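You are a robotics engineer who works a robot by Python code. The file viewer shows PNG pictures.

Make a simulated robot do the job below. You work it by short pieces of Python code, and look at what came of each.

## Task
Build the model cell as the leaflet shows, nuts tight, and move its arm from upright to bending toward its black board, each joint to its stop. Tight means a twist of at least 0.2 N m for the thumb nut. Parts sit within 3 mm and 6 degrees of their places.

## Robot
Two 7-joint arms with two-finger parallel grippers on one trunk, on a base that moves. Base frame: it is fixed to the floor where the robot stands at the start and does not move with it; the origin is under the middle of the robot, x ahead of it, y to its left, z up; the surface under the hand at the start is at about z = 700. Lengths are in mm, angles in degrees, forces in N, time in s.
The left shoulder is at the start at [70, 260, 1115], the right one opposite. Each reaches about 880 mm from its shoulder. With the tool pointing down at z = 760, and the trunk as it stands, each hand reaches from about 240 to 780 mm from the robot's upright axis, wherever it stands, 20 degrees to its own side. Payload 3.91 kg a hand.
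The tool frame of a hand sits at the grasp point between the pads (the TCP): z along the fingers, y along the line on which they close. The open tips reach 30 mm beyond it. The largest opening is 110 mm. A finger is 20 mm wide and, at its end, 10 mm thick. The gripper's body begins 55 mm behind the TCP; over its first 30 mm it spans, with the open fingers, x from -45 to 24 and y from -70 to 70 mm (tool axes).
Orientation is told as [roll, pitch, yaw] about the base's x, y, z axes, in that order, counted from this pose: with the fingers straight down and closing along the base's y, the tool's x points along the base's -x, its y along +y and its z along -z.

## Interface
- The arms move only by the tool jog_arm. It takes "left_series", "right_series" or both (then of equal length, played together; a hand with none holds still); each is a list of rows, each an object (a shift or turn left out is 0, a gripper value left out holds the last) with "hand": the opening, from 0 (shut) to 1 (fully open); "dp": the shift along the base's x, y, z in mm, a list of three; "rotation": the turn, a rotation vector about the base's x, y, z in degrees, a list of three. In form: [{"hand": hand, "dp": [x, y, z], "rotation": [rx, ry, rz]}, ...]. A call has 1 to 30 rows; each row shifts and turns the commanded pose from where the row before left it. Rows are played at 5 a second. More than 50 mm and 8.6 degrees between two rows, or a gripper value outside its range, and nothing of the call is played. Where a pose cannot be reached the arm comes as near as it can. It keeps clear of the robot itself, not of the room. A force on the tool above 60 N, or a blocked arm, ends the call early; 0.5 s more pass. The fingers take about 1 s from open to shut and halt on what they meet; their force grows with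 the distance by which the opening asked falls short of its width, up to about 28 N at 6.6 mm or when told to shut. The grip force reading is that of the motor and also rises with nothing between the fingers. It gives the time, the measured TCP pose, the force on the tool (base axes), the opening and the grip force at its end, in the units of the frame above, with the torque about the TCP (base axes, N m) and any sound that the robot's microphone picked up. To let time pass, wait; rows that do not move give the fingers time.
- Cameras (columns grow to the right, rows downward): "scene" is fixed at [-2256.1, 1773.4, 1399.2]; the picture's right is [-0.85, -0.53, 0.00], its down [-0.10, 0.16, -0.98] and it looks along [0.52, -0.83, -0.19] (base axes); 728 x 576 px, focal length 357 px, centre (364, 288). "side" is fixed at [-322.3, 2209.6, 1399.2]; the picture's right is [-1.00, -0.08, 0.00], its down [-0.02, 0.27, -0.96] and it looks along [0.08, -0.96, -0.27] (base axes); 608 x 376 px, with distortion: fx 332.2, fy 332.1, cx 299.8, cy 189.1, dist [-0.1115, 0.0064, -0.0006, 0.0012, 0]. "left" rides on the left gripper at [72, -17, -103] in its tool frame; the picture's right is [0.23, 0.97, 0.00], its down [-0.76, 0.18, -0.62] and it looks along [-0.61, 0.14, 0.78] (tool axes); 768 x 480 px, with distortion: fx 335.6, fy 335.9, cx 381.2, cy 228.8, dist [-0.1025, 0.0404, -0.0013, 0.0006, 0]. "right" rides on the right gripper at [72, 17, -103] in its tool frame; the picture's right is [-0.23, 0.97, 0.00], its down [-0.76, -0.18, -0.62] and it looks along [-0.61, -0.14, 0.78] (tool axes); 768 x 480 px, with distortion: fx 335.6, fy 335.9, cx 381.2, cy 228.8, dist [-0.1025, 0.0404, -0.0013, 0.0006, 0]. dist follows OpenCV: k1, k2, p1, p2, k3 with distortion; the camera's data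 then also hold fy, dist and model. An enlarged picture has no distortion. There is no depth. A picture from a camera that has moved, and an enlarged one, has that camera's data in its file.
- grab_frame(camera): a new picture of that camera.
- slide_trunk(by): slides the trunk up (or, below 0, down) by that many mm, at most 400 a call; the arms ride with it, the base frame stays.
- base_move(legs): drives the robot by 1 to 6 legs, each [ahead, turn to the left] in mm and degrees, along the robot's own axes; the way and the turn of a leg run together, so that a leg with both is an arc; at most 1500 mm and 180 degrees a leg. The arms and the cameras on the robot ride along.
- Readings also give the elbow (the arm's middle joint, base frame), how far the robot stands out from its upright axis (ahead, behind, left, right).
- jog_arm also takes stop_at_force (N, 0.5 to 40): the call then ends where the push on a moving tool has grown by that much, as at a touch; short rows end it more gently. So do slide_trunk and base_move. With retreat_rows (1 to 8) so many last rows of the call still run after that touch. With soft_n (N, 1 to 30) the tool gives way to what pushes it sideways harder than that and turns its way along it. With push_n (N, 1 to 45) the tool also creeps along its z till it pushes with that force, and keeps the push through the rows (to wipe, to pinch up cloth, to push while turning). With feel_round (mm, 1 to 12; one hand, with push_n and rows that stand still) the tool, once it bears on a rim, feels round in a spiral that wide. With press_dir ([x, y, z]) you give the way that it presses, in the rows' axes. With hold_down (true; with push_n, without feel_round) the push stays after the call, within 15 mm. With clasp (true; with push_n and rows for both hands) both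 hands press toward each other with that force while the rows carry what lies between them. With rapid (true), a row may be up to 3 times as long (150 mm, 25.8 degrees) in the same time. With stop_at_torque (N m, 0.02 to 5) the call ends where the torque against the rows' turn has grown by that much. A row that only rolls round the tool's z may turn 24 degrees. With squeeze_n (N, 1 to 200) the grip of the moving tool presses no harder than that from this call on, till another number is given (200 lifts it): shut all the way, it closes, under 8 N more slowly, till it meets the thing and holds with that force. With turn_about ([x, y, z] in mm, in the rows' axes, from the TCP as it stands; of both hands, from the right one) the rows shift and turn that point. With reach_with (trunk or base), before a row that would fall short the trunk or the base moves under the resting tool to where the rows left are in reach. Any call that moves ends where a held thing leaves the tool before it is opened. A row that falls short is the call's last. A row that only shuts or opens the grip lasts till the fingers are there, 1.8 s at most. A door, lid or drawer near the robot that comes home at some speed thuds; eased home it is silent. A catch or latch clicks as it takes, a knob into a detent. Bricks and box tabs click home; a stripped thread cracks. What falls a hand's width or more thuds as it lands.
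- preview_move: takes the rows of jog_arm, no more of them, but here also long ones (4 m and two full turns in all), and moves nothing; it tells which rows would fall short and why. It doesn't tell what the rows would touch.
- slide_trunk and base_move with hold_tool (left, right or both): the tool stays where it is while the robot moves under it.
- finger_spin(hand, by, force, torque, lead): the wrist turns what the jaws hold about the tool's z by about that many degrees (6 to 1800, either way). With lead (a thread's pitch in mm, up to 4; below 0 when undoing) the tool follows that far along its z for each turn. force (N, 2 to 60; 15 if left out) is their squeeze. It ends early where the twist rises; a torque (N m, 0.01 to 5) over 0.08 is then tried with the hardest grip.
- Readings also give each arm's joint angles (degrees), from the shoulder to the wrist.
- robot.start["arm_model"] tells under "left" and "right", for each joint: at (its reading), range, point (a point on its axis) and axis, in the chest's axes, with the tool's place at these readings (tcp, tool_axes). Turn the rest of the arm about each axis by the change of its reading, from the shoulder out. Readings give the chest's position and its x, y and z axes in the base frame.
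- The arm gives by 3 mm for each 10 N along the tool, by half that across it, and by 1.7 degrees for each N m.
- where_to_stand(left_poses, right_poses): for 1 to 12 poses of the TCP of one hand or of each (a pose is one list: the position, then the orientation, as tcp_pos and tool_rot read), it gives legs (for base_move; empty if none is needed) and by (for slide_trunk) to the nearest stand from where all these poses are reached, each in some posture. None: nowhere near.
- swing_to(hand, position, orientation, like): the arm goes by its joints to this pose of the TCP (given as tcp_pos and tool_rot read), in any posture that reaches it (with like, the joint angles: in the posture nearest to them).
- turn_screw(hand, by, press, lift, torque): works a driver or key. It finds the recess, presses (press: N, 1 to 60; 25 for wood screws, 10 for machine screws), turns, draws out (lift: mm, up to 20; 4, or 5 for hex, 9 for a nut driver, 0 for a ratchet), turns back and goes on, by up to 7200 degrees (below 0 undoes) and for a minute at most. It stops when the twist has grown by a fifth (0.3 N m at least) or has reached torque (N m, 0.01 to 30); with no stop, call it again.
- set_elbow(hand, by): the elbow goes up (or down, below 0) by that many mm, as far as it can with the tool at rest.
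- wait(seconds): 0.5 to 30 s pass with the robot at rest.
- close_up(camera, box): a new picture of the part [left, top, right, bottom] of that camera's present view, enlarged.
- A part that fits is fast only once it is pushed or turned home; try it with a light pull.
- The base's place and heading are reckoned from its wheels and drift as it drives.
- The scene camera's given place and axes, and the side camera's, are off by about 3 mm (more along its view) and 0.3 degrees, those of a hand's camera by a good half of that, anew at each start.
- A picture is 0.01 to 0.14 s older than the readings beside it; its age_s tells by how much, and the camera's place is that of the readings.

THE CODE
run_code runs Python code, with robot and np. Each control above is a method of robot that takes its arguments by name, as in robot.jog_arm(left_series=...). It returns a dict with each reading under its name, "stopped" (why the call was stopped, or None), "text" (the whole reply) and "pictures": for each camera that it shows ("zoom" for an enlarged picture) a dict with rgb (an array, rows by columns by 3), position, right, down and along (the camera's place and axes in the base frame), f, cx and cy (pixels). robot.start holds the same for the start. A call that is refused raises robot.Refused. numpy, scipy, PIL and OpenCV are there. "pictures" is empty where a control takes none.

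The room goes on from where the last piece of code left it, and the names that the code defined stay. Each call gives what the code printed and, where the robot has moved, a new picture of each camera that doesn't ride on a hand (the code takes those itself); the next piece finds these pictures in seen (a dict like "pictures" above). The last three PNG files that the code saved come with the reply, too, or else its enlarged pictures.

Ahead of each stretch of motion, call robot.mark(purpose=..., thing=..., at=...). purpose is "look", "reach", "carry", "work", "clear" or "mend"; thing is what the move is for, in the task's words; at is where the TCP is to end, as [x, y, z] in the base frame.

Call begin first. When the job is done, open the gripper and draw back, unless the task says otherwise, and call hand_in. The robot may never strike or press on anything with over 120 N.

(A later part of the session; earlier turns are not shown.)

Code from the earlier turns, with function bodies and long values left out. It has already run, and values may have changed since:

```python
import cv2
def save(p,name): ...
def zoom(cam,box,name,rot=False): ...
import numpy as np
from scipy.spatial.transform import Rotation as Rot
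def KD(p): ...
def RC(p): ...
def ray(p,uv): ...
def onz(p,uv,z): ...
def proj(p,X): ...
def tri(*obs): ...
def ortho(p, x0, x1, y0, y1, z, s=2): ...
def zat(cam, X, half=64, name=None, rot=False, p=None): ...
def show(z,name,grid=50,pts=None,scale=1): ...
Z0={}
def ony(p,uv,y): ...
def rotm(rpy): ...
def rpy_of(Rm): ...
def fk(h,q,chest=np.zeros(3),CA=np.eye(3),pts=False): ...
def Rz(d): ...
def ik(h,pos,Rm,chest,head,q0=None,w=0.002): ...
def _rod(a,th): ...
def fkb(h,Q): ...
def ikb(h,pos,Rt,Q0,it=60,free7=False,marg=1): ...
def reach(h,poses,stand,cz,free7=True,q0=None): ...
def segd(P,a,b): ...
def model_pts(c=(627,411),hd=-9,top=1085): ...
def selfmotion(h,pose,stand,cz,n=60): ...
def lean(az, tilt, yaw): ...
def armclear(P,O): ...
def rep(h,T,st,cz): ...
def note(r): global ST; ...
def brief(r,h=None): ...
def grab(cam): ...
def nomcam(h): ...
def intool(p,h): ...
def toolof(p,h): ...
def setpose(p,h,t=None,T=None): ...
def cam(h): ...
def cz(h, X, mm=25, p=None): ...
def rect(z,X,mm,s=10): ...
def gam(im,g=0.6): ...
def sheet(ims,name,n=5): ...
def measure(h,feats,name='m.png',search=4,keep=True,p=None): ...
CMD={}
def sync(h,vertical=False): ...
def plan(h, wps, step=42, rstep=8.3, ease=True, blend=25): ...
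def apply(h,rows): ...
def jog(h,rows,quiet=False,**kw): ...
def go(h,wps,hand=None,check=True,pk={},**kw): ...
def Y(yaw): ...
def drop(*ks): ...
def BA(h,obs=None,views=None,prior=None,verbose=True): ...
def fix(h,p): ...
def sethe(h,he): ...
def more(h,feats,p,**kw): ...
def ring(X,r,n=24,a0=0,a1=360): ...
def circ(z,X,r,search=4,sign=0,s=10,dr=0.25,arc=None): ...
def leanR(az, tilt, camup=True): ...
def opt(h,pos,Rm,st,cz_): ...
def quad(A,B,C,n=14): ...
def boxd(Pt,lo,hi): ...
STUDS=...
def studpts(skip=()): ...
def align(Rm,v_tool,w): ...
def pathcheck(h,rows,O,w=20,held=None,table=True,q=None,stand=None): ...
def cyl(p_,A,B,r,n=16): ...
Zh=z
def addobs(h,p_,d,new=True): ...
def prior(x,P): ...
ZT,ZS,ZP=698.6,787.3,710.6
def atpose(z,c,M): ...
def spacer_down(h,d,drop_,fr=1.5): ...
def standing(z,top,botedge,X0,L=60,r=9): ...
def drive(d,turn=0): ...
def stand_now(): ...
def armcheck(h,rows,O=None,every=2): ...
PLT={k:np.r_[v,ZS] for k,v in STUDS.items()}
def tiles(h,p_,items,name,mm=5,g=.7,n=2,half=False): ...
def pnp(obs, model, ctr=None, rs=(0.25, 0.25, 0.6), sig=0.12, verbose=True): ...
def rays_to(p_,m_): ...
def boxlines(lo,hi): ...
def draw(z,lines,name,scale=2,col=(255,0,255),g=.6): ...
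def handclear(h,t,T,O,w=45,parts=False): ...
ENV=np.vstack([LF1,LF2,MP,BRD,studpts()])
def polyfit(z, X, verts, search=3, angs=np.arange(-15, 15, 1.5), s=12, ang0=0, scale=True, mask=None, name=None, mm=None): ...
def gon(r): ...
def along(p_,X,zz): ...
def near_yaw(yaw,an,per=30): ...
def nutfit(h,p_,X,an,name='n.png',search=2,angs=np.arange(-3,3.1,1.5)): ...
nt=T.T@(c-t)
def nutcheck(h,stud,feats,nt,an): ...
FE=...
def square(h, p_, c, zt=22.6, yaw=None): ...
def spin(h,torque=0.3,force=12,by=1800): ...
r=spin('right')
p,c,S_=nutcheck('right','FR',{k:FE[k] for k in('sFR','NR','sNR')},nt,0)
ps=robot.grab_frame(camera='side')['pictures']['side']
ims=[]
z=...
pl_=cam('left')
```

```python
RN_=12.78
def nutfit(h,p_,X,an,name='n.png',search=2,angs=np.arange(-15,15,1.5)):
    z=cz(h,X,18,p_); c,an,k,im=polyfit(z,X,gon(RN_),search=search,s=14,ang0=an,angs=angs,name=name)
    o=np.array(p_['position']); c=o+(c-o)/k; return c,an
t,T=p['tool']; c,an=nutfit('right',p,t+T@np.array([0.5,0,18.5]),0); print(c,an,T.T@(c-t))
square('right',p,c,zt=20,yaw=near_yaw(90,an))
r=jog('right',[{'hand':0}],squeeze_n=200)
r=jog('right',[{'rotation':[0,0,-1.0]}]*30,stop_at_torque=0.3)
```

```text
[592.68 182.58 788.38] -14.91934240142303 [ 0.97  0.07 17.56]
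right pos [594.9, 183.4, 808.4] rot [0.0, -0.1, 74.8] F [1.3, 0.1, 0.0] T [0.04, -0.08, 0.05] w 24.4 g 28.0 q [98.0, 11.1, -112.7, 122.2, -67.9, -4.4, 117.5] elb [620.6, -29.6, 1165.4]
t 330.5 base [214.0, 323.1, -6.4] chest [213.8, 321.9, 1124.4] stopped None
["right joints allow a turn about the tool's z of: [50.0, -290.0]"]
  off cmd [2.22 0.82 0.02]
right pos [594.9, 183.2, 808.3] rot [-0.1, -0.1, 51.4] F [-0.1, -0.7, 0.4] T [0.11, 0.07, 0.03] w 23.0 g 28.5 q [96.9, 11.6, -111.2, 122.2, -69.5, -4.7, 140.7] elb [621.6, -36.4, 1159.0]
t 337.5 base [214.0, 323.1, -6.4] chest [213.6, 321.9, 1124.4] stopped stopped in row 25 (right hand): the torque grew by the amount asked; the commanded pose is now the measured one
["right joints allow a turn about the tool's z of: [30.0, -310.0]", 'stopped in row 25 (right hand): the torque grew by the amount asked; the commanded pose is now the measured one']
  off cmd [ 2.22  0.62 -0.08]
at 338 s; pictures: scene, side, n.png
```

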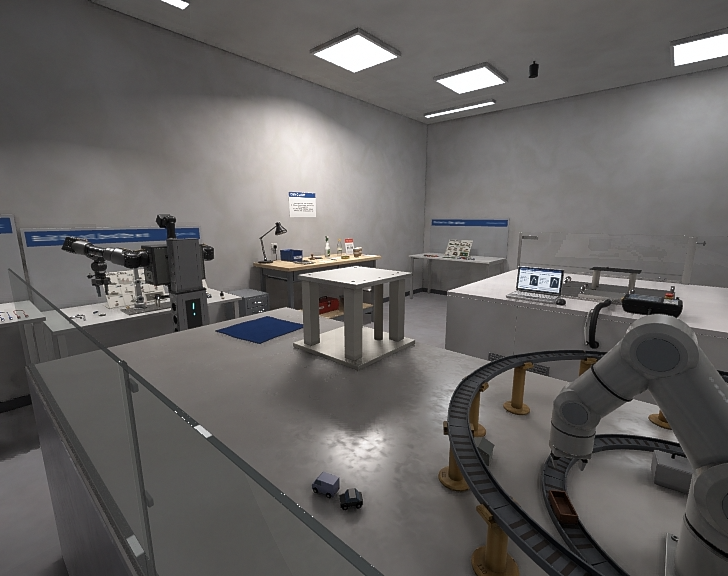

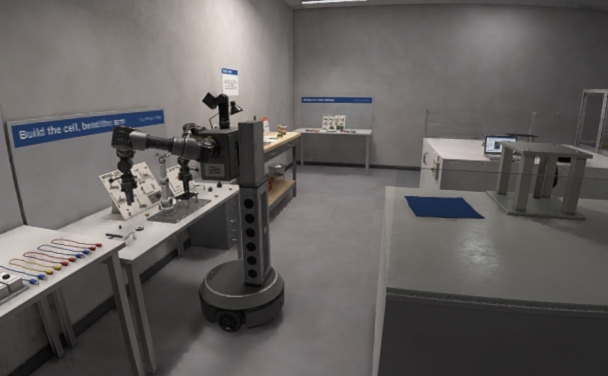

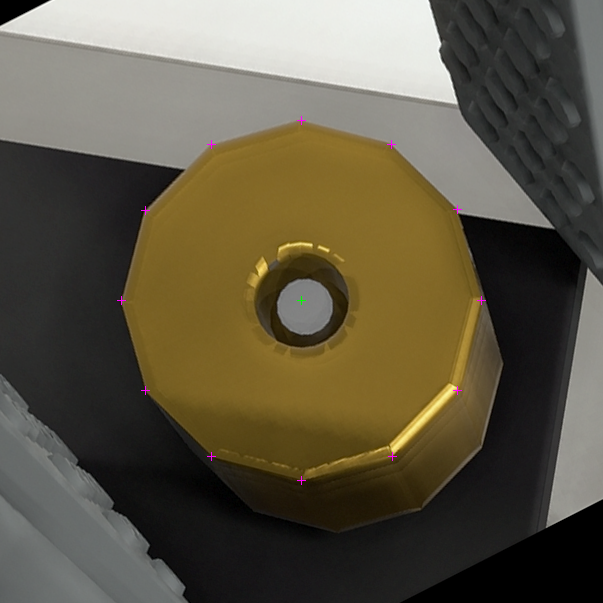

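```python
p=cam('right'); t,T=p['tool']; c,an=nutfit('right',p,t+T@np.array([0.5,0,20]),0); print(c,an,T.T@(c-t),rpy_of(T))
```

```text
[594.22 181.68 789.73] 14.13261532681577 [ 0.21  0.07 19.75] [ 0.01 -0.14 51.5 ]
at 338 s; pictures: n.png
```

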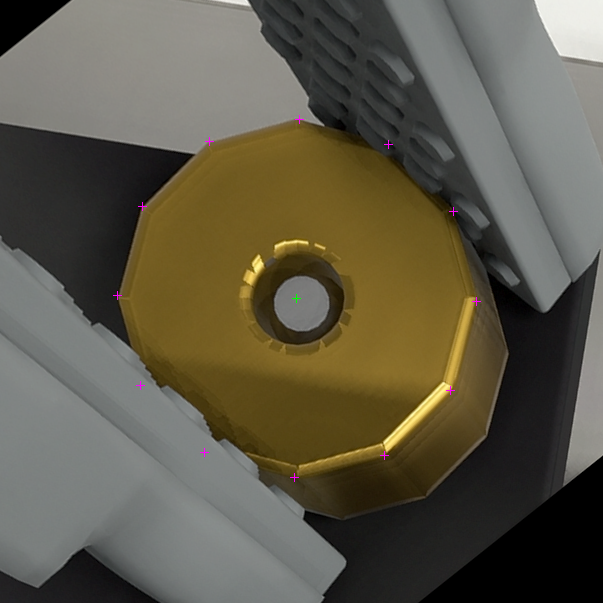

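```python
stN,czN=stand_now(); stB=(11,345.5,-6.6)
for st,czs in((stN,(1124,1200)),(stB,(1120,))):
  for cz_ in czs:
    print(np.round(st),cz_)
    for k,X in{'nut1':(446,25,731),'nut1hi':(446,25,790),'nut2':(394,-158,731),'nut2hi':(394,-158,790),'FL':(613,296,806),'NL':(544,307,806),'NLhi':(544,307,840)}.items(): print('  ',k,opt('right',np.array(X),Y(90),st,cz_))
```

```text
[214. 322.  -6.] 1124
   nut1 none
   nut1hi none
   nut2 [  77.   86. -114.  135.  -63.  -26.   36.] [ 106.   84. -146.  135.  -58.  -26.   36.] elb z 1100-1114 cl 421..421
   nut2hi none
   FL [ 88.  -3. -98. 104. -82.  -4. 101.] [ 113.  -15. -131.  108.  -39.    8.  112.] elb z 1106-1246 cl 46..52
   NL [  88.   -7. -100.  116.  -82.   -6.  117.] [ 118.  -22. -132.  119.  -32.    2.  125.] elb z 1107-1269 cl 44..52
   NLhi [ 92.  -7. -96. 119. -83.  -1. 119.] [ 123.  -19. -128.  121.  -33.    6.  126.] elb z 1137-1297 cl 49..52
[214. 322.  -6.] 1200
   nut1 [  61.   43. -110.  132.  -74.  -42.   81.] [  82.   30. -145.  132.  -43.  -42.   81.] elb z 1047-1125 cl 346..346
   nut1hi [  79.   37. -124.  143.  -70.  -37.   95.] [  91.   28. -146.  142.  -48.  -40.   91.] elb z 1123-1179 cl 332..334
   nut2 [  58.   80. -110.  124.  -46.  -31.   26.] [  86.   75. -145.  125.  -36.  -30.   28.] elb z 1141-1166 cl 433..433
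   nut2hi [  72.   85. -113.  133.  -59.  -28.   34.] [ 101.   82. -146.  133.  -53.  -28.   34.] elb z 1170-1187 cl 433..433
   FL [  78.   -4. -102.   97.  -80.  -13.   94.] [ 107.  -22. -145.  103.  -28.    4.  113.] elb z 1118-1275 cl 44..50
   NL [  77.   -7. -105.  108.  -82.  -16.  109.] [ 103.  -22. -136.  112.  -38.   -5.  120.] elb z 1112-1258 cl 38..45
   NLhi [  82.   -7. -103.  112.  -82.  -11.  113.] [ 110.  -22. -134.  116.  -36.   -2.  122.] elb z 1144-1296 cl 42..48
[ 11. 346.  -7.] 1120
   nut1 [ 78.  39. -98. 106. -78. -13.  59.] [ 104.   26. -145.  109.  -40.   -2.   70.] elb z 1051-1179 cl 354..355
   nut1hi [ 87.  40. -99. 112. -80.  -6.  65.] [ 112.   28. -143.  114.  -44.    2.   72.] elb z 1099-1223 cl 349..349
   nut2 [  81.   63. -103.  103.  -70.   -9.   32.] [ 105.   55. -144.  105.  -48.   -2.   38.] elb z 1082-1155 cl 543..545
   nut2hi [  94.   65. -110.  108.  -74.   -3.   36.] [ 113.   58. -142.  110.  -57.    2.   40.] elb z 1123-1184 cl 537..541
   FL [  90.  -15. -109.   41.  -78.   14.   50.] [ 100.  -16. -135.   56.  -52.   34.   73.] elb z 1112-1161 cl 36..42
   NL [  90.   -6. -101.   70.  -80.    4.   70.] [ 102.  -10. -124.   77.  -57.   19.   82.] elb z 1113-1179 cl 50..57
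   NLhi [  94.   -6. -101.   72.  -81.    7.   72.] [ 105.   -9. -122.   79.  -59.   22.   83.] elb z 1140-1203 cl 50..53
at 338 s; pictures: none, as the robot has not moved
```

```python
fix('right',p); sync('right',True); t=CMD['right'][0]
robot.mark(purpose='clear',thing='thumb nut',at=[649,3,800])
r=jog('right',[{'hand':42/110}],quiet=True)
r=go('right',[(t+[0,0,38],None),((640,40,835),Y(85)),((649,3,800),None)],quiet=True)
sync('left',True)
m=measure('left',{'nut4':((752,440,712.5),12.45,0,.03)},search=6,keep=False)
X=m['nut4']; wps=[((X[0]+12,X[1]+30,815),Y(-180)),((X[0],X[1],795),None)]
rows=plan('left',wps); ex_=[{'dp':[0,0,-32]},{'dp':[0,0,-32]}]; pathcheck('left',rows+ex_,ENV,w=44); armcheck('left',rows+ex_,every=1); print(robot.preview_move(left_series=rows+ex_)['text'])
```

```text
nut4 [750.82 442.44 712.5 ] r 12.24
clearance along path [108, 86, 70, 65, 59, 54, 54, 49]
arm clearance ['121..124', '93..98', '67..75', '46..58', '28..42', '19..34', '30..46', '40..54']
every row is in reach
at 341 s; pictures: scene, side, m.png
```

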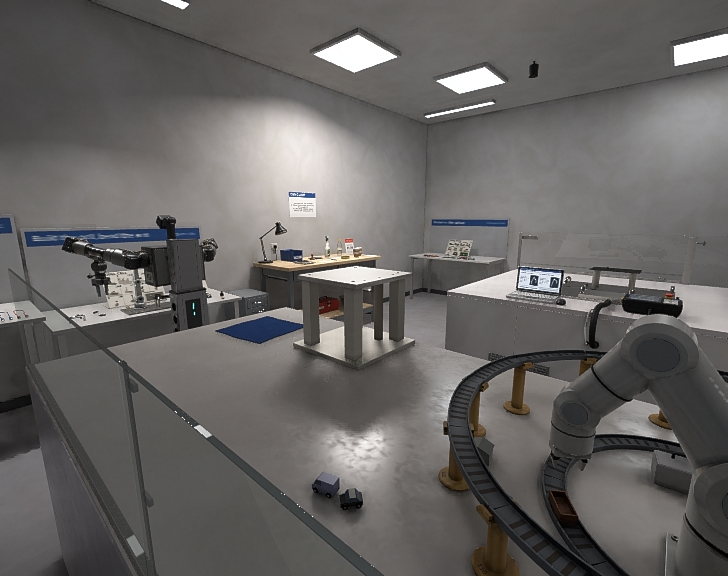

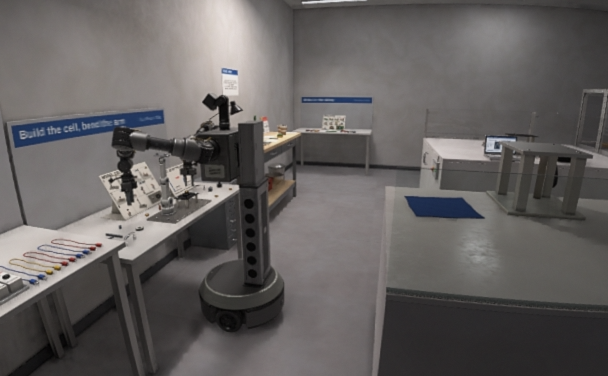

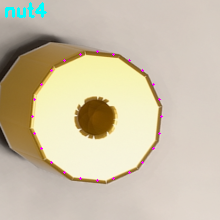

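```python
wps=[((768,540,775),Y(-180)),((X[0]+1,X[1],760),None)]
rows=plan('left',wps); ex_=[{'dp':[0,0,-28]}]; pathcheck('left',rows+ex_,ENV,w=44); armcheck('left',rows+ex_,every=1)
robot.mark(purpose='reach',thing='thumb nut',at=[752,442,733])
r=go('left',wps,hand=42,pk={'step':35})
p=cam('left'); t,T=p['tool']; c,an=nutfit('left',p,np.array([X[0],X[1],713]),0,search=5); print(c,an,T.T@(c-t))
zoom('side',[125,135,205,225],'b.png');
```

```text
clearance along path [113, 100, 78, 67, 58, 55, 49]
arm clearance ['125..130', '108..116', '92..105', '65..79', '40..56', '32..49', '40..55']
left pos [752.8, 444.4, 758.6] rot [0.1, -0.4, -180.1] F [-0.3, 0.7, -0.1] T [0.01, -0.02, 0.02] w 42.4 g 0.0 q [97.2, 20.0, -122.9, 97.1, -59.0, 3.6, -7.6] elb [686.0, 635.9, 1145.2]
t 342.4 base [214.0, 323.1, -6.4] chest [213.2, 321.6, 1114.0] stopped None
["left joints allow a turn about the tool's z of: [170.0, -180.0]"]
  off cmd [ 0.98  1.96 -1.4 ]
[749.36 443.33 712.14] -5.866210414550828 [-3.09  0.44 47.3 ]
at 342 s; pictures: scene, side, n.png, b.png
```

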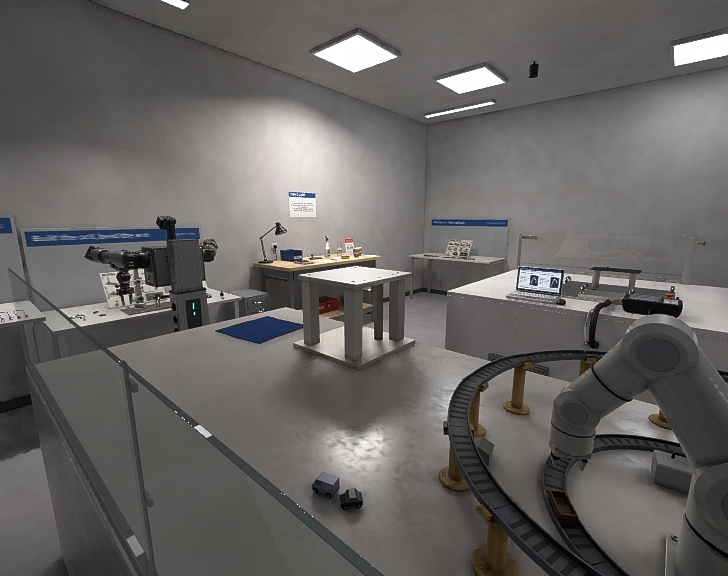

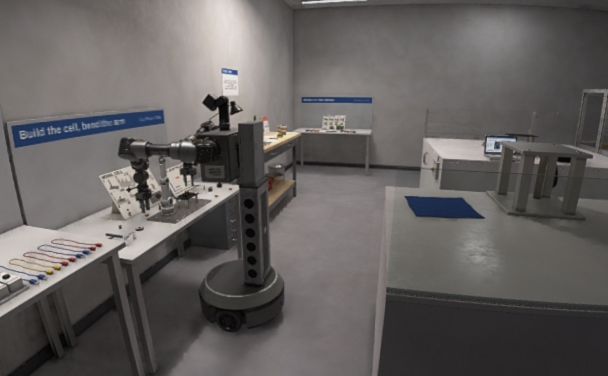

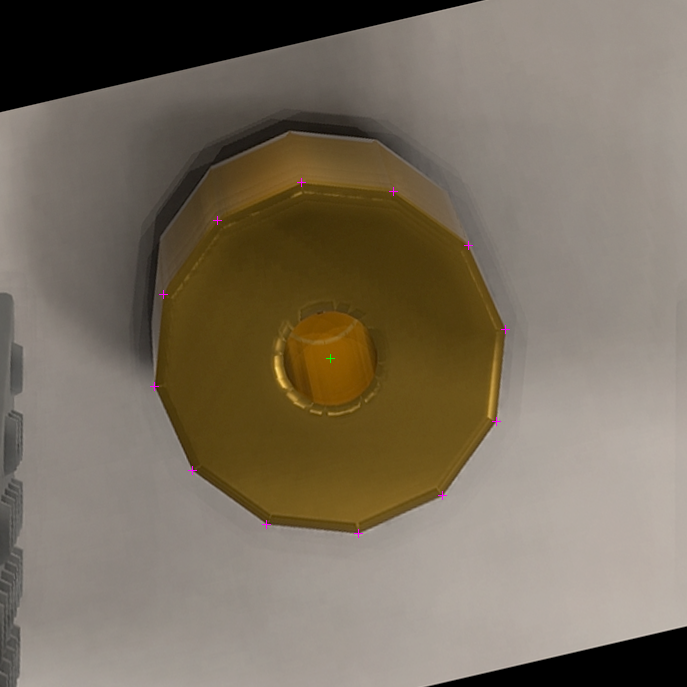

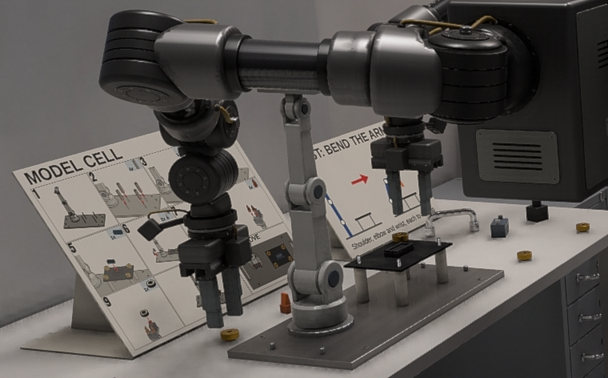

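```python
def pick_nut(h,p_,c,an):
    t,T=p_['tool']; yw=near_yaw(rpy_of(T)[2],an)
    Tm=Rot.from_matrix([T,rotm(ST[h+'_tool_rot'])]).mean().as_matrix(); CMD[h]=[t.copy(),Tm]
    jog(h,plan(h,[((c[0],c[1],c[2]+20.8),Y(yw))],step=16),quiet=True)
    p=cam(h); t,T=p['tool']; c,an=nutfit(h,p,c,an,search=3,angs=np.arange(-3,3.1,1.5)); e=T.T@(c-t); print('before',e)
    if np.hypot(*e[:2])>1.2: jog(h,[{'dp':[c[0]-t[0],c[1]-t[1],0]}],quiet=True)
    r=jog(h,[{'hand':0}],squeeze_n=12)
    p=cam(h); t,T=p['tool']; c,an=nutfit(h,p,c,an,search=3,angs=np.arange(-3,3.1,1.5)); nt=T.T@(c-t); print('nut in tool',nt)
    assert 22<r[h+'_grip_width']<27
    fix(h,p); return nt
ntL=pick_nut('left',p,c,an)
robot.mark(purpose='carry',thing='thumb nut',at=[526,194,812])
t=CMD['left'][0]
wps=[(t+[1,3,24],None),((770,540,775),None),((755,630,850),None)]
r=go('left',wps,squeeze_n=20)
r=drive(-204)
p=cam('right'); show(p,'a.png',pts=[(446,25,712.5),(394,-158,712.5)])
```

```text
before [-0.62 -0.16 22.04]
left pos [748.4, 443.0, 734.3] rot [0.1, 0.1, 174.4] F [0.9, -0.2, 0.4] T [-0.04, 0.02, -0.02] w 24.9 g 11.6 q [94.7, 19.3, -124.3, 96.0, -56.8, 1.1, -13.5] elb [685.4, 632.2, 1126.0]
t 345.0 base [214.0, 323.1, -6.4] chest [213.0, 321.6, 1114.0] stopped None
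["left joints allow a turn about the tool's z of: [160.0, -190.0]"]
  off cmd [-0.96 -0.33  1.36]
nut in tool [-0.29  0.3  22.44]
left pos [753.9, 628.4, 849.1] rot [0.1, 0.1, 174.3] F [-0.2, 0.8, -0.3] T [-0.01, 0.04, 0.02] w 24.5 g 16.8 q [111.2, 46.1, -125.4, 105.9, -66.9, 8.7, -32.2] elb [609.9, 792.5, 1198.2]
t 346.9 base [214.0, 323.1, -6.4] chest [213.3, 321.5, 1114.5] stopped None
["left joints allow a turn about the tool's z of: [140.0, -200.0]"]
  off cmd [-1.1 -1.6 -0.9]
left pos [552.1, 650.6, 849.8] rot [0.1, 0.2, 174.3] F [-0.4, 0.1, 0.1] T [0.0, 0.0, 0.01] w 24.5 g 16.2 q [111.2, 46.1, -125.4, 105.9, -67.0, 8.7, -32.1] elb [404.0, 816.1, 1200.1]
right pos [447.7, 28.3, 803.4] rot [0.0, -0.1, 85.2] F [0.2, 0.8, -0.1] T [0.01, -0.01, -0.01] w 42.0 g 0.0 q [100.6, 37.2, -117.6, 114.5, -67.1, -0.8, 73.4] elb [345.0, -164.3, 1161.0]
t 348.9 base [11.1, 348.0, -6.3] chest [10.9, 345.6, 1115.7] stopped None
at 349 s; pictures: scene, side, n.png, a.png
```

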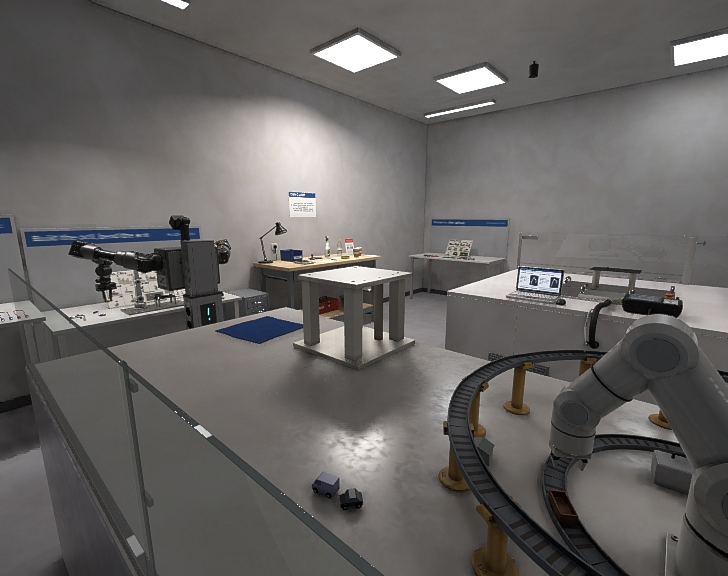

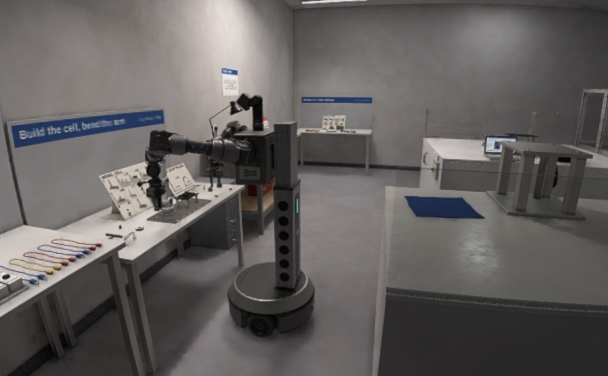

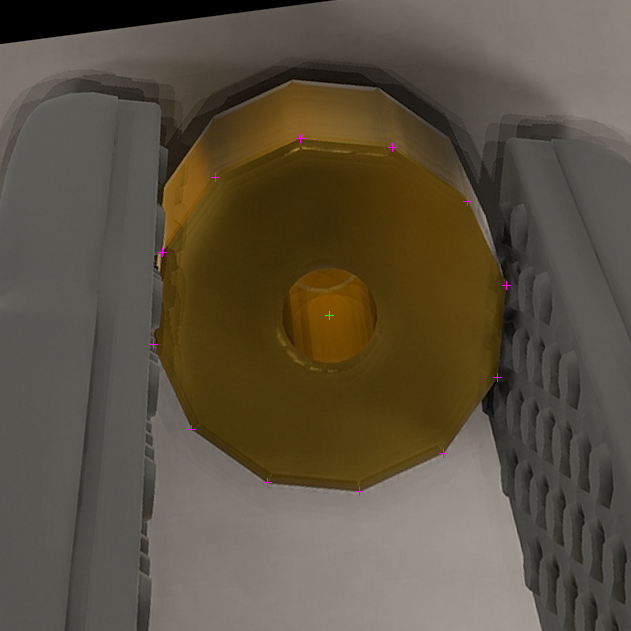

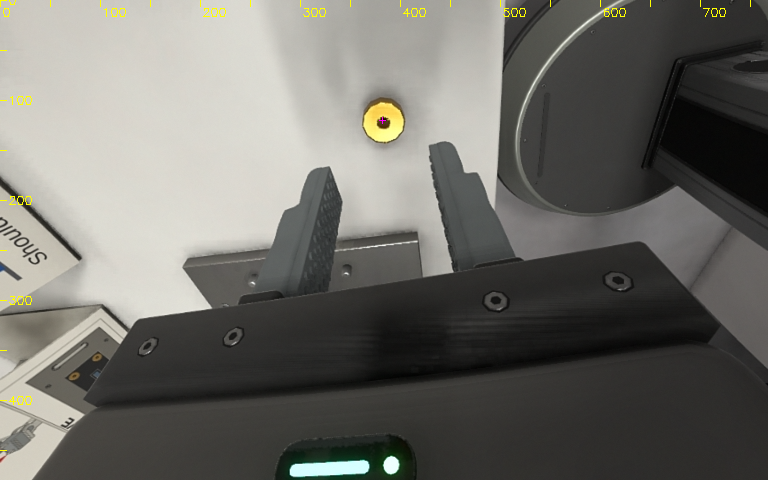

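```python
robot.mark(purpose='reach',thing='thumb nut',at=[446,26,733])
c,an=nutfit('right',p,np.array([446,26,712.5]),0,search=4); print(c,an)
c=along(p,c,(c[2]+712.3)/2)
nt=pick_nut('right',p,c,an)
robot.mark(purpose='carry',thing='thumb nut',at=[613,296,813])
t=CMD['right'][0]; tg=np.r_[STUDS['FL']+[0.5,1],ZS+nt[2]+13.3+9]
wps=[(t+[5,5,75],None),((520,130,850),Y(100)),(tg+[-4,-22,16],None),(tg,None)]
rows=plan('right',wps); pathcheck('right',rows,ENV,w=25); armcheck('right',rows,every=3)
r=go('right',wps,squeeze_n=20)
p=cam('right'); t,T=p['tool']; show(p,'a.png',pts=list(PLT.values()))
```

```text
[445.84  26.89 712.87] 5.5335092459856945
before [-0.79  0.95 20.66]
right pos [448.0, 27.2, 732.7] rot [0.3, -0.1, 95.8] F [-0.2, -1.6, 0.8] T [-0.02, -0.02, 0.01] w 23.9 g 10.1 q [92.0, 35.4, -119.9, 108.5, -62.1, -6.9, 58.7] elb [352.8, -154.8, 1111.2]
t 352.5 base [11.3, 348.0, -6.3] chest [12.5, 345.4, 1115.8] stopped None
["right joints allow a turn about the tool's z of: [110.0, -230.0]"]
  off cmd [ 3.28 -0.53 -0.68]
nut in tool [ 0.28 -0.08 20.37]
clearance along path [104, 119, 114, 84, 60, 46, 31, 39, 42, 23, 16]
arm clearance ['346..349', '279..279', '170..170', '54..59', '35..41']
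right pos [614.2, 297.3, 828.3] rot [-0.1, -0.4, 99.8] F [-0.4, 0.6, 0.0] T [-0.01, 0.0, 0.03] w 24.0 g 16.5 q [97.1, -13.8, -118.5, 50.0, -69.9, 24.5, 50.3] elb [423.8, 152.9, 1149.2]
t 355.2 base [11.3, 348.0, -6.3] chest [13.0, 345.1, 1118.2] stopped None
["right joints allow a turn about the tool's z of: [130.0, -250.0]"]
  off cmd [ 0.43  0.64 -1.67]
at 355 s; pictures: scene, side, n.png, a.png
```

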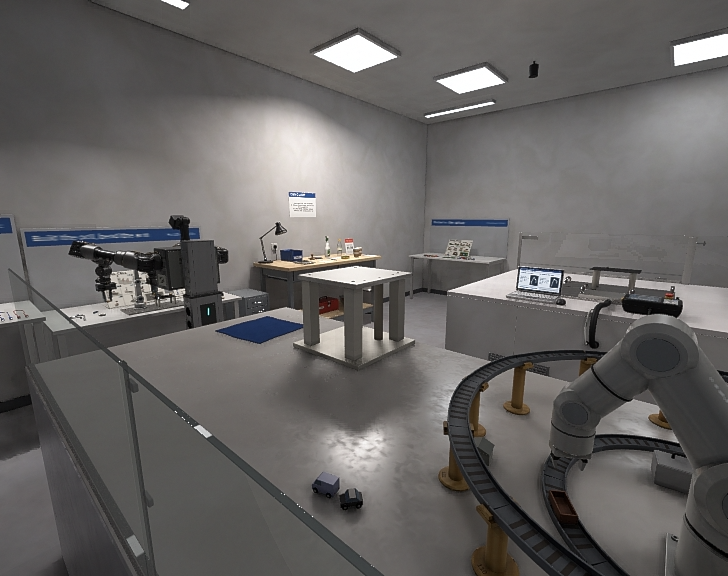

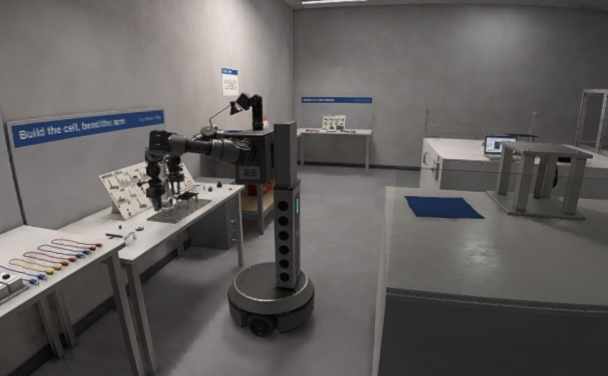

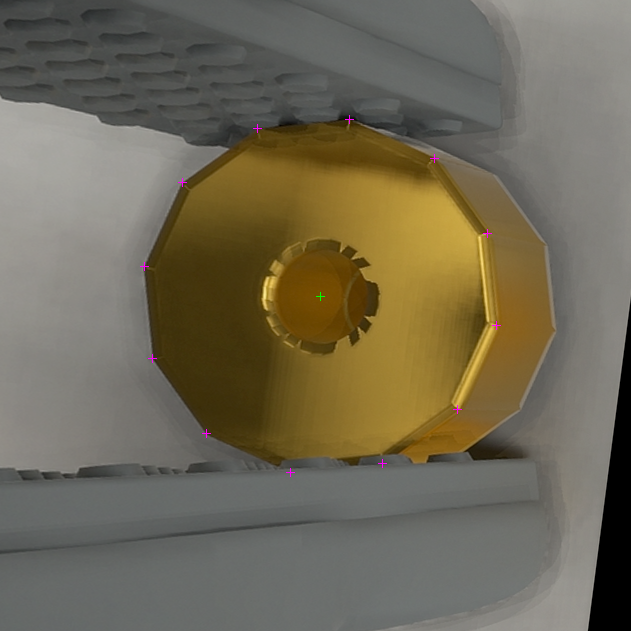

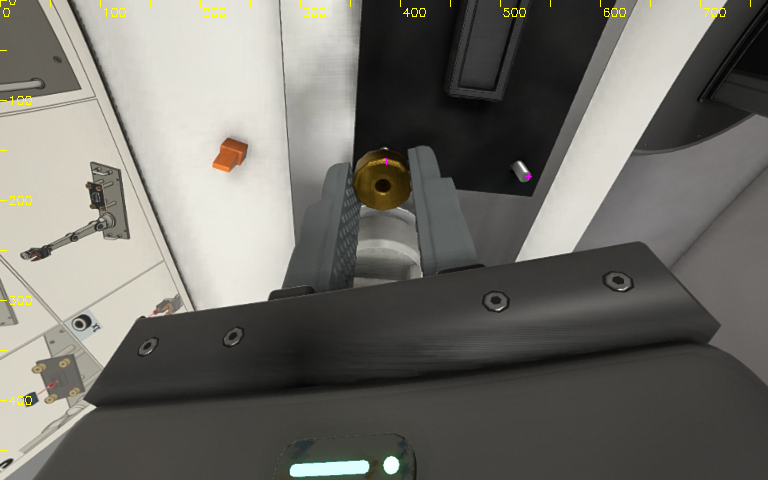

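```python
m=measure('right',{'NL':(PLT['NL'],1.97,0,.06)},p=p,search=3.5,keep=False)
S_=m['NL']+PLT['FL']-PLT['NL']; c,an=nutfit('right',p,t+T@nt,rpy_of(T)[2],angs=np.arange(-3,3.1,1.5)); print('nut',c,T.T@(c-t),'stud',S_,'gap',c[2]-13.3-S_[2],rpy_of(T))
z=cz('right',S_-[0,0,8],10,p); z['rgb']=gam(z['rgb']); show(z,'a.png',pts=np.vstack([ring(S_,2,12),ring(S_-[0,0,13],3,12)]))
Z0['or1a']=cz('right',(721,318,713),20,p); show(Z0['or1a'],'b.png')
```

```text
NL [544.8  308.18 787.3 ] r 2.07
nut [614.67 295.73 809.03] [ 0.62 -0.01 19.98] stud [613.91 296.87 787.3 ] gap 8.426250140467914 [-0.16 -0.36 99.61]
at 355 s; pictures: n.png, a.png, b.png
```

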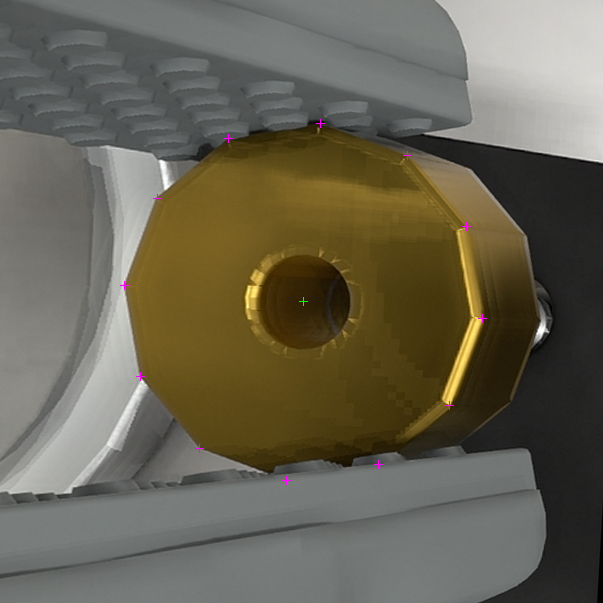

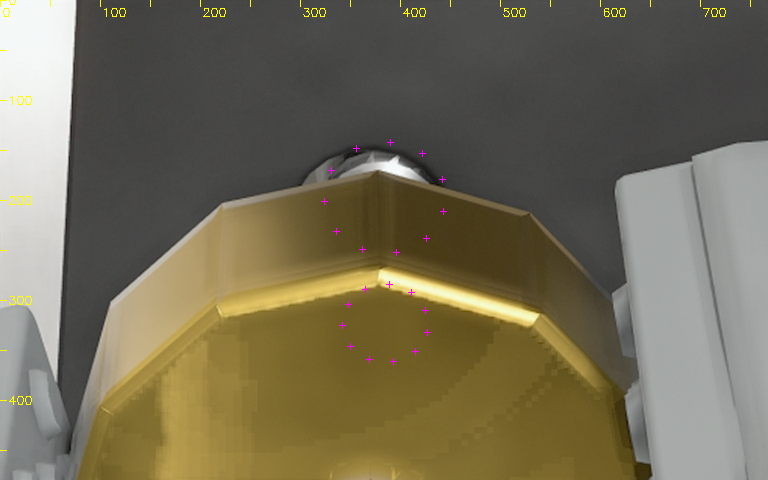

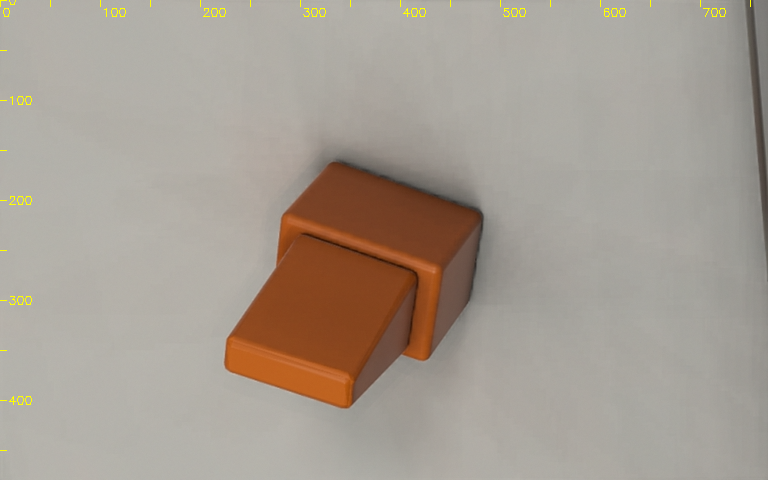

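```python
def nut_down(h,d,gap,rot=(0,0,0)):
    z0=ST[h+'_tcp_pos'][2]
    rows=[{'dp':[d[0],d[1],-2],'rotation':list(rot)},{'dp':[0,0,-(gap-4)]}]+[{'dp':[0,0,-2]}]*7
    r=jog(h,rows,stop_at_force=3); went=z0-r[h+'_tcp_pos'][2]; print('went',went,'full',gap+7.6)
    if went<gap+5:
        r=jog(h,[{}]*3,push_n=4,feel_round=1.8); went=z0-r[h+'_tcp_pos'][2]; print('went',went,'full',gap+7.6)
    sync(h); return went>gap+5
ok=nut_down('right',(-0.4,1.4),8.4,rot=(0.15,0.35,0))
p=cam('right'); t,T=p['tool']; c,an=nutfit('right',p,t+T@nt,rpy_of(T)[2],angs=np.arange(-3,3.1,1.5)); print(ok,c,T.T@(c-t))
```

```text
right pos [613.8, 298.7, 812.1] rot [0.2, -0.2, 99.8] F [2.2, 1.3, 0.9] T [0.04, -0.03, 0.0] w 23.0 g 16.4 q [95.3, -14.6, -119.6, 48.2, -69.3, 24.4, 49.6] elb [424.0, 159.9, 1135.2]
t 357.7 base [11.3, 348.0, -6.3] chest [13.1, 345.5, 1118.1] stopped stopped in row 9 (right hand): the force on the tool changed by as much as was asked; the commanded pose now lies on the row's line, as far along as the tool got
["right joints allow a turn about the tool's z of: [130.0, -240.0]", "stopped in row 9 (right hand): the force on the tool changed by as much as was asked; the commanded pose now lies on the row's line, as far along as the tool got"]
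  off cmd [0.43 0.64 2.53]
went 16.199999999999932 full 16.0
True [613.18 298.39 792.07] [-0.19 -0.01 20.69]
at 358 s; pictures: scene, side, n.png
```

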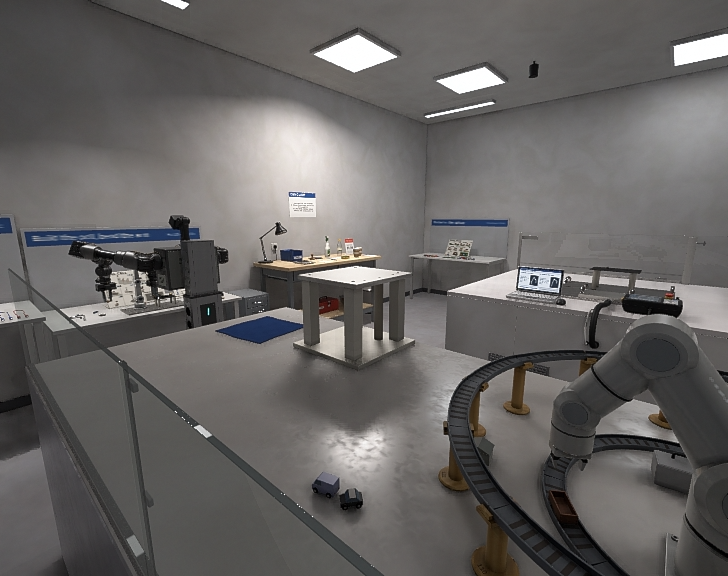

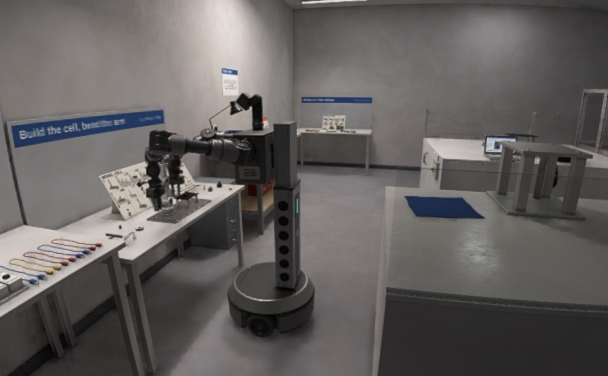

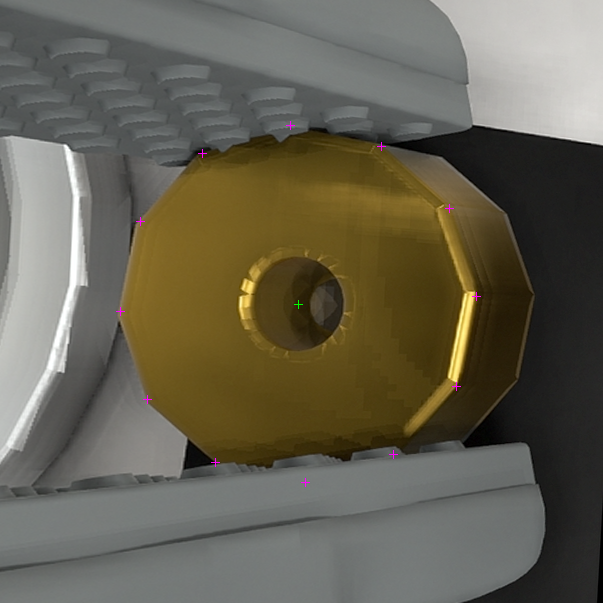

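```python
robot.mark(purpose='work',thing='thumb nut',at=[614,298,808])
r=spin('right',force=15)
p=cam('right'); t,T=p['tool']; c,an=nutfit('right',p,t+T@nt,0); print(c,T.T@(c-t),an)
```

```text
right pos [616.7, 298.8, 811.9] rot [-0.9, 0.9, -40.6] F [-0.3, -0.3, 0.4] T [0.0, 0.01, 0.01] w 36.9 g 0.1 q [87.9, -18.3, -100.4, 27.4, -84.8, 8.5, 170.2] elb [415.2, 182.9, 1095.8]
t 416.6 base [11.3, 348.0, -6.3] chest [12.9, 345.3, 1117.7] stopped None
['fingers rolled: 434.0', 'strokes: 10']
[613.18 297.47 789.53] [ 2.47 -1.42 20.2 ] 4.994358858473156
at 417 s; pictures: scene, side, n.png
```

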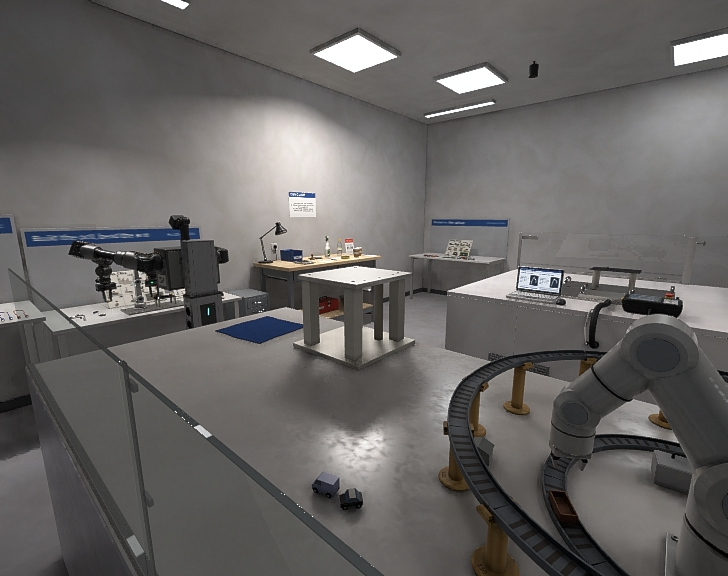

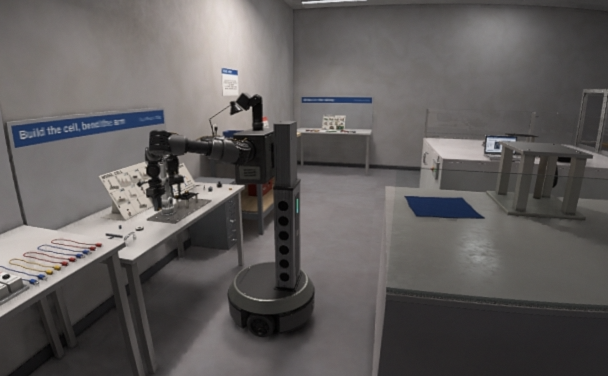

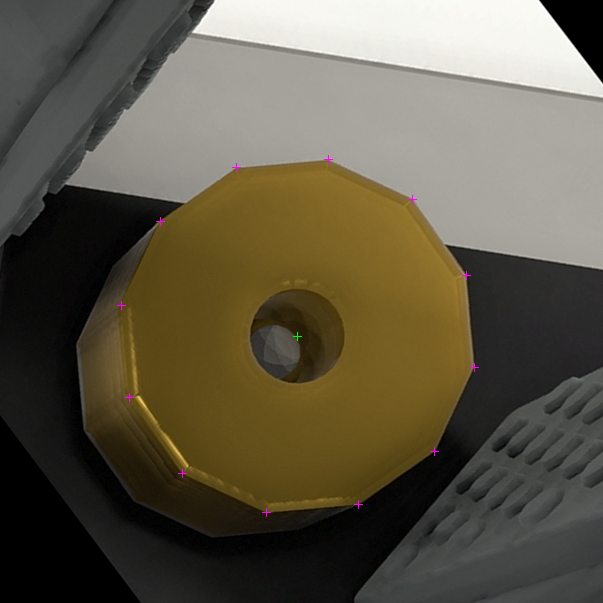

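```python
z=robot.close_up(camera='scene',box=[122,256,148,277])['pictures']['zoom']; a_=np.asarray(z['rgb']); b_=np.asarray(Z0['sc_top2']['rgb'])
z2=robot.close_up(camera='side',box=[145,147,185,172])['pictures']['zoom']
sheet([np.asarray(z2['rgb']),np.asarray(Z0['sd_top2']['rgb'])],'a.png',2)
def roll_to(h,tg,yaw_delta,hand=None):
    # open hand: to upright on tg while rolling by yaw_delta
    y0=rpy_of(CMD[h][1])[2]; n=max(1,int(np.ceil(abs(yaw_delta)/23.5)))
    rows=[{'dp':list(np.array(tg)-CMD[h][0]),'rotation':list(np.degrees(Rot.from_matrix(Y(y0+np.sign(yaw_delta)*4)@CMD[h][1].T).as_rotvec()))}]
    if hand: rows[0]['hand']=hand/110
    rest=yaw_delta-np.sign(yaw_delta)*4
    rows+=[{'rotation':[0,0,rest/n]} for i in range(n)]
    return jog(h,rows,quiet=True,rapid=True)
Tm=Rot.from_matrix([T,rotm(ST['right_tool_rot'])]).mean().as_matrix(); CMD['right']=[t.copy(),Tm]
y0=rpy_of(Tm)[2]; yw=near_yaw(195,an); print(y0,yw)
r=roll_to('right',c+[0,0,21],yw-y0); brief(r,'right')
p=cam('right'); t,T=p['tool']; c,an=nutfit('right',p,t+T@nt,an,search=3,angs=np.arange(-3,3.1,1.5)); print(c,T.T@(c-t),an,rpy_of(T))
```

```text
-40.610934187349805 184.99435885847316
right pos [612.7, 299.0, 813.5] rot [0.4, -0.2, -175.1] F [0.5, -0.4, -0.6] T [0.01, 0.01, 0.01] w 36.9 g 0.1 q [98.4, -15.1, -126.2, 52.6, -63.0, 29.1, -29.3] elb [420.8, 156.1, 1147.3]
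t 419.2 base [11.3, 348.0, -6.3] chest [13.4, 344.6, 1114.5] stopped None
["right joints allow a turn about the tool's z of: [220.0, -160.0]"]
[612.87 297.65 791.27] [ 1.99 -0.88 21.06] 4.978370752091443 [   0.39   -0.2  -175.12]
at 419 s; pictures: scene, side, a.png, n.png
```

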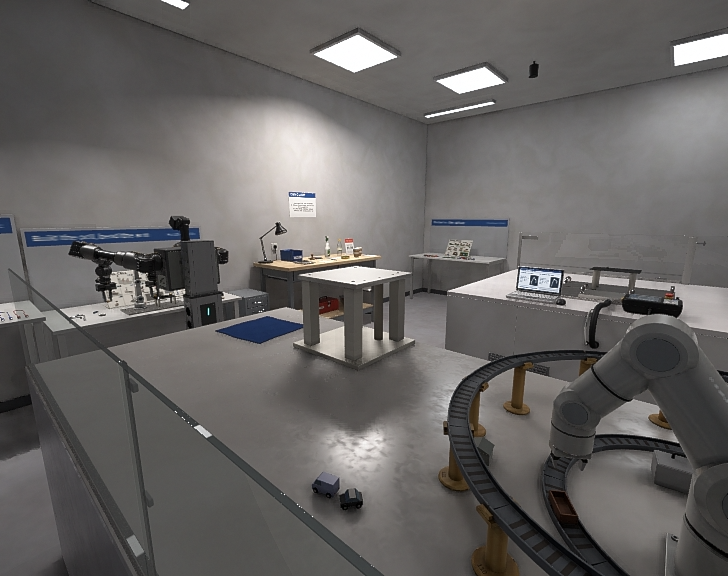

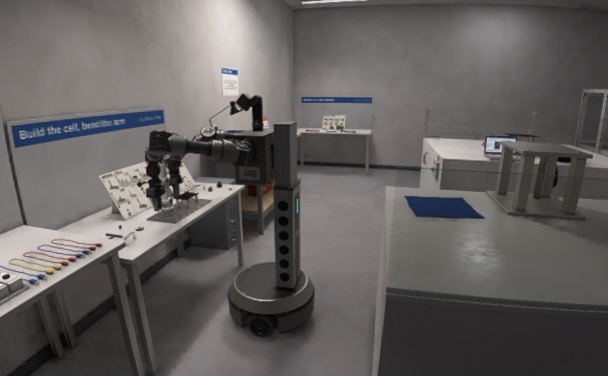

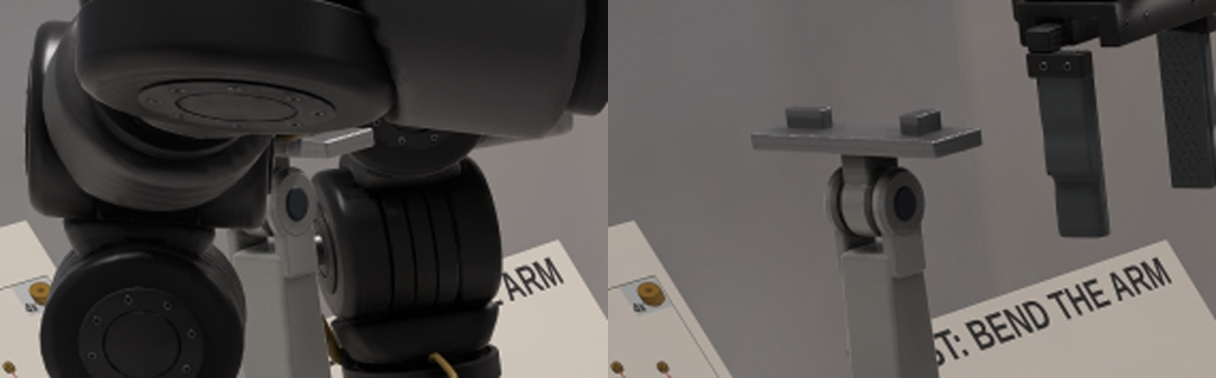

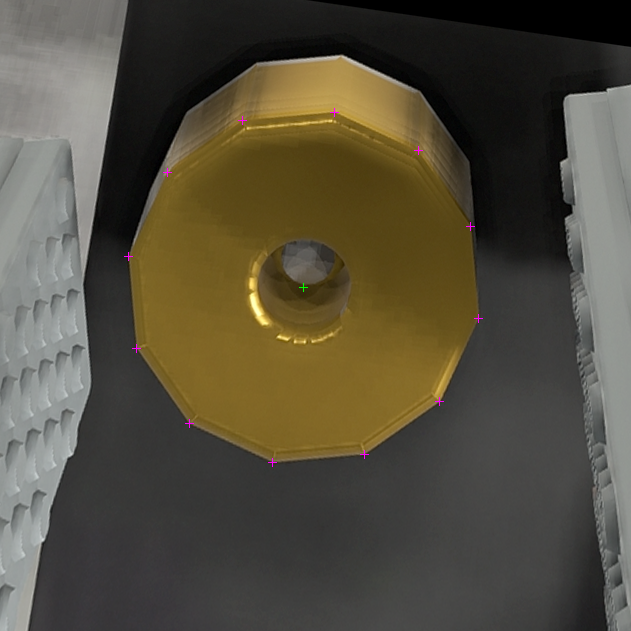

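```python
def stroke(h,deg=180,sq=14,tq=0.13,first=None):
    if first is not None: jog(h,[{'dp':list(first)}],quiet=True)
    r=jog(h,[{'hand':0}],squeeze_n=sq,quiet=True); F0=r[h+'_force']; y0=r[h+'_tool_rot'][2]
    n=int(np.ceil(deg/23)); k=CMD[h][1].copy()
    r=jog(h,[{'rotation':[0,0,-deg/n],'dp':[0,0,-deg/n/360]}]*n,quiet=True,rapid=True,stop_at_torque=tq)
    rolled=(y0-r[h+'_tool_rot'][2]+5)%360-5
    print('rolled %.0f'%rolled,'F0',F0,'F',r[h+'_force'],'T',r[h+'_ft_torque'],'pos',r[h+'_tcp_pos'],r[h+'_tool_rot'],'q7',r[h+'_joint angles'][6],r['stopped'])
    return r,rolled
def back(h,deg=180):
    jog(h,[{'hand':35/110}],quiet=True); n=int(np.ceil(deg/23.5))
    return jog(h,[{'rotation':[0,0,deg/n]}]*n,quiet=True,rapid=True)
def nutoff(h,an=0,name='n.png'):
    p=cam(h); t,T=p['tool']; c,an=nutfit(h,p,t+T@np.array([0,0,21]),an,search=3,name=name); print('   nut in tool',T.T@(c-t),'flats off',(an-rpy_of(T)[2]+15)%30-15,'z',c[2].round(1)); return p,c,an
d=c-t; r,a1=stroke('right',first=[d[0]*.8,d[1]*.8,0]); tot=a1
if not r['stopped']: back('right'); p,c,an=nutoff('right')
```

```text
rolled 180 F0 [-1.1, -0.9, 0.0] F [0.0, -1.7, 0.1] T [-0.08, 0.05, 0.02] pos [614.4, 298.7, 812.1] [0.1, 0.1, 4.8] q7 142.3 None
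   nut in tool [ 0.52 -0.62 22.16] flats off 0.1660027030072797 z 790.3
at 427 s; pictures: scene, side, n.png
```

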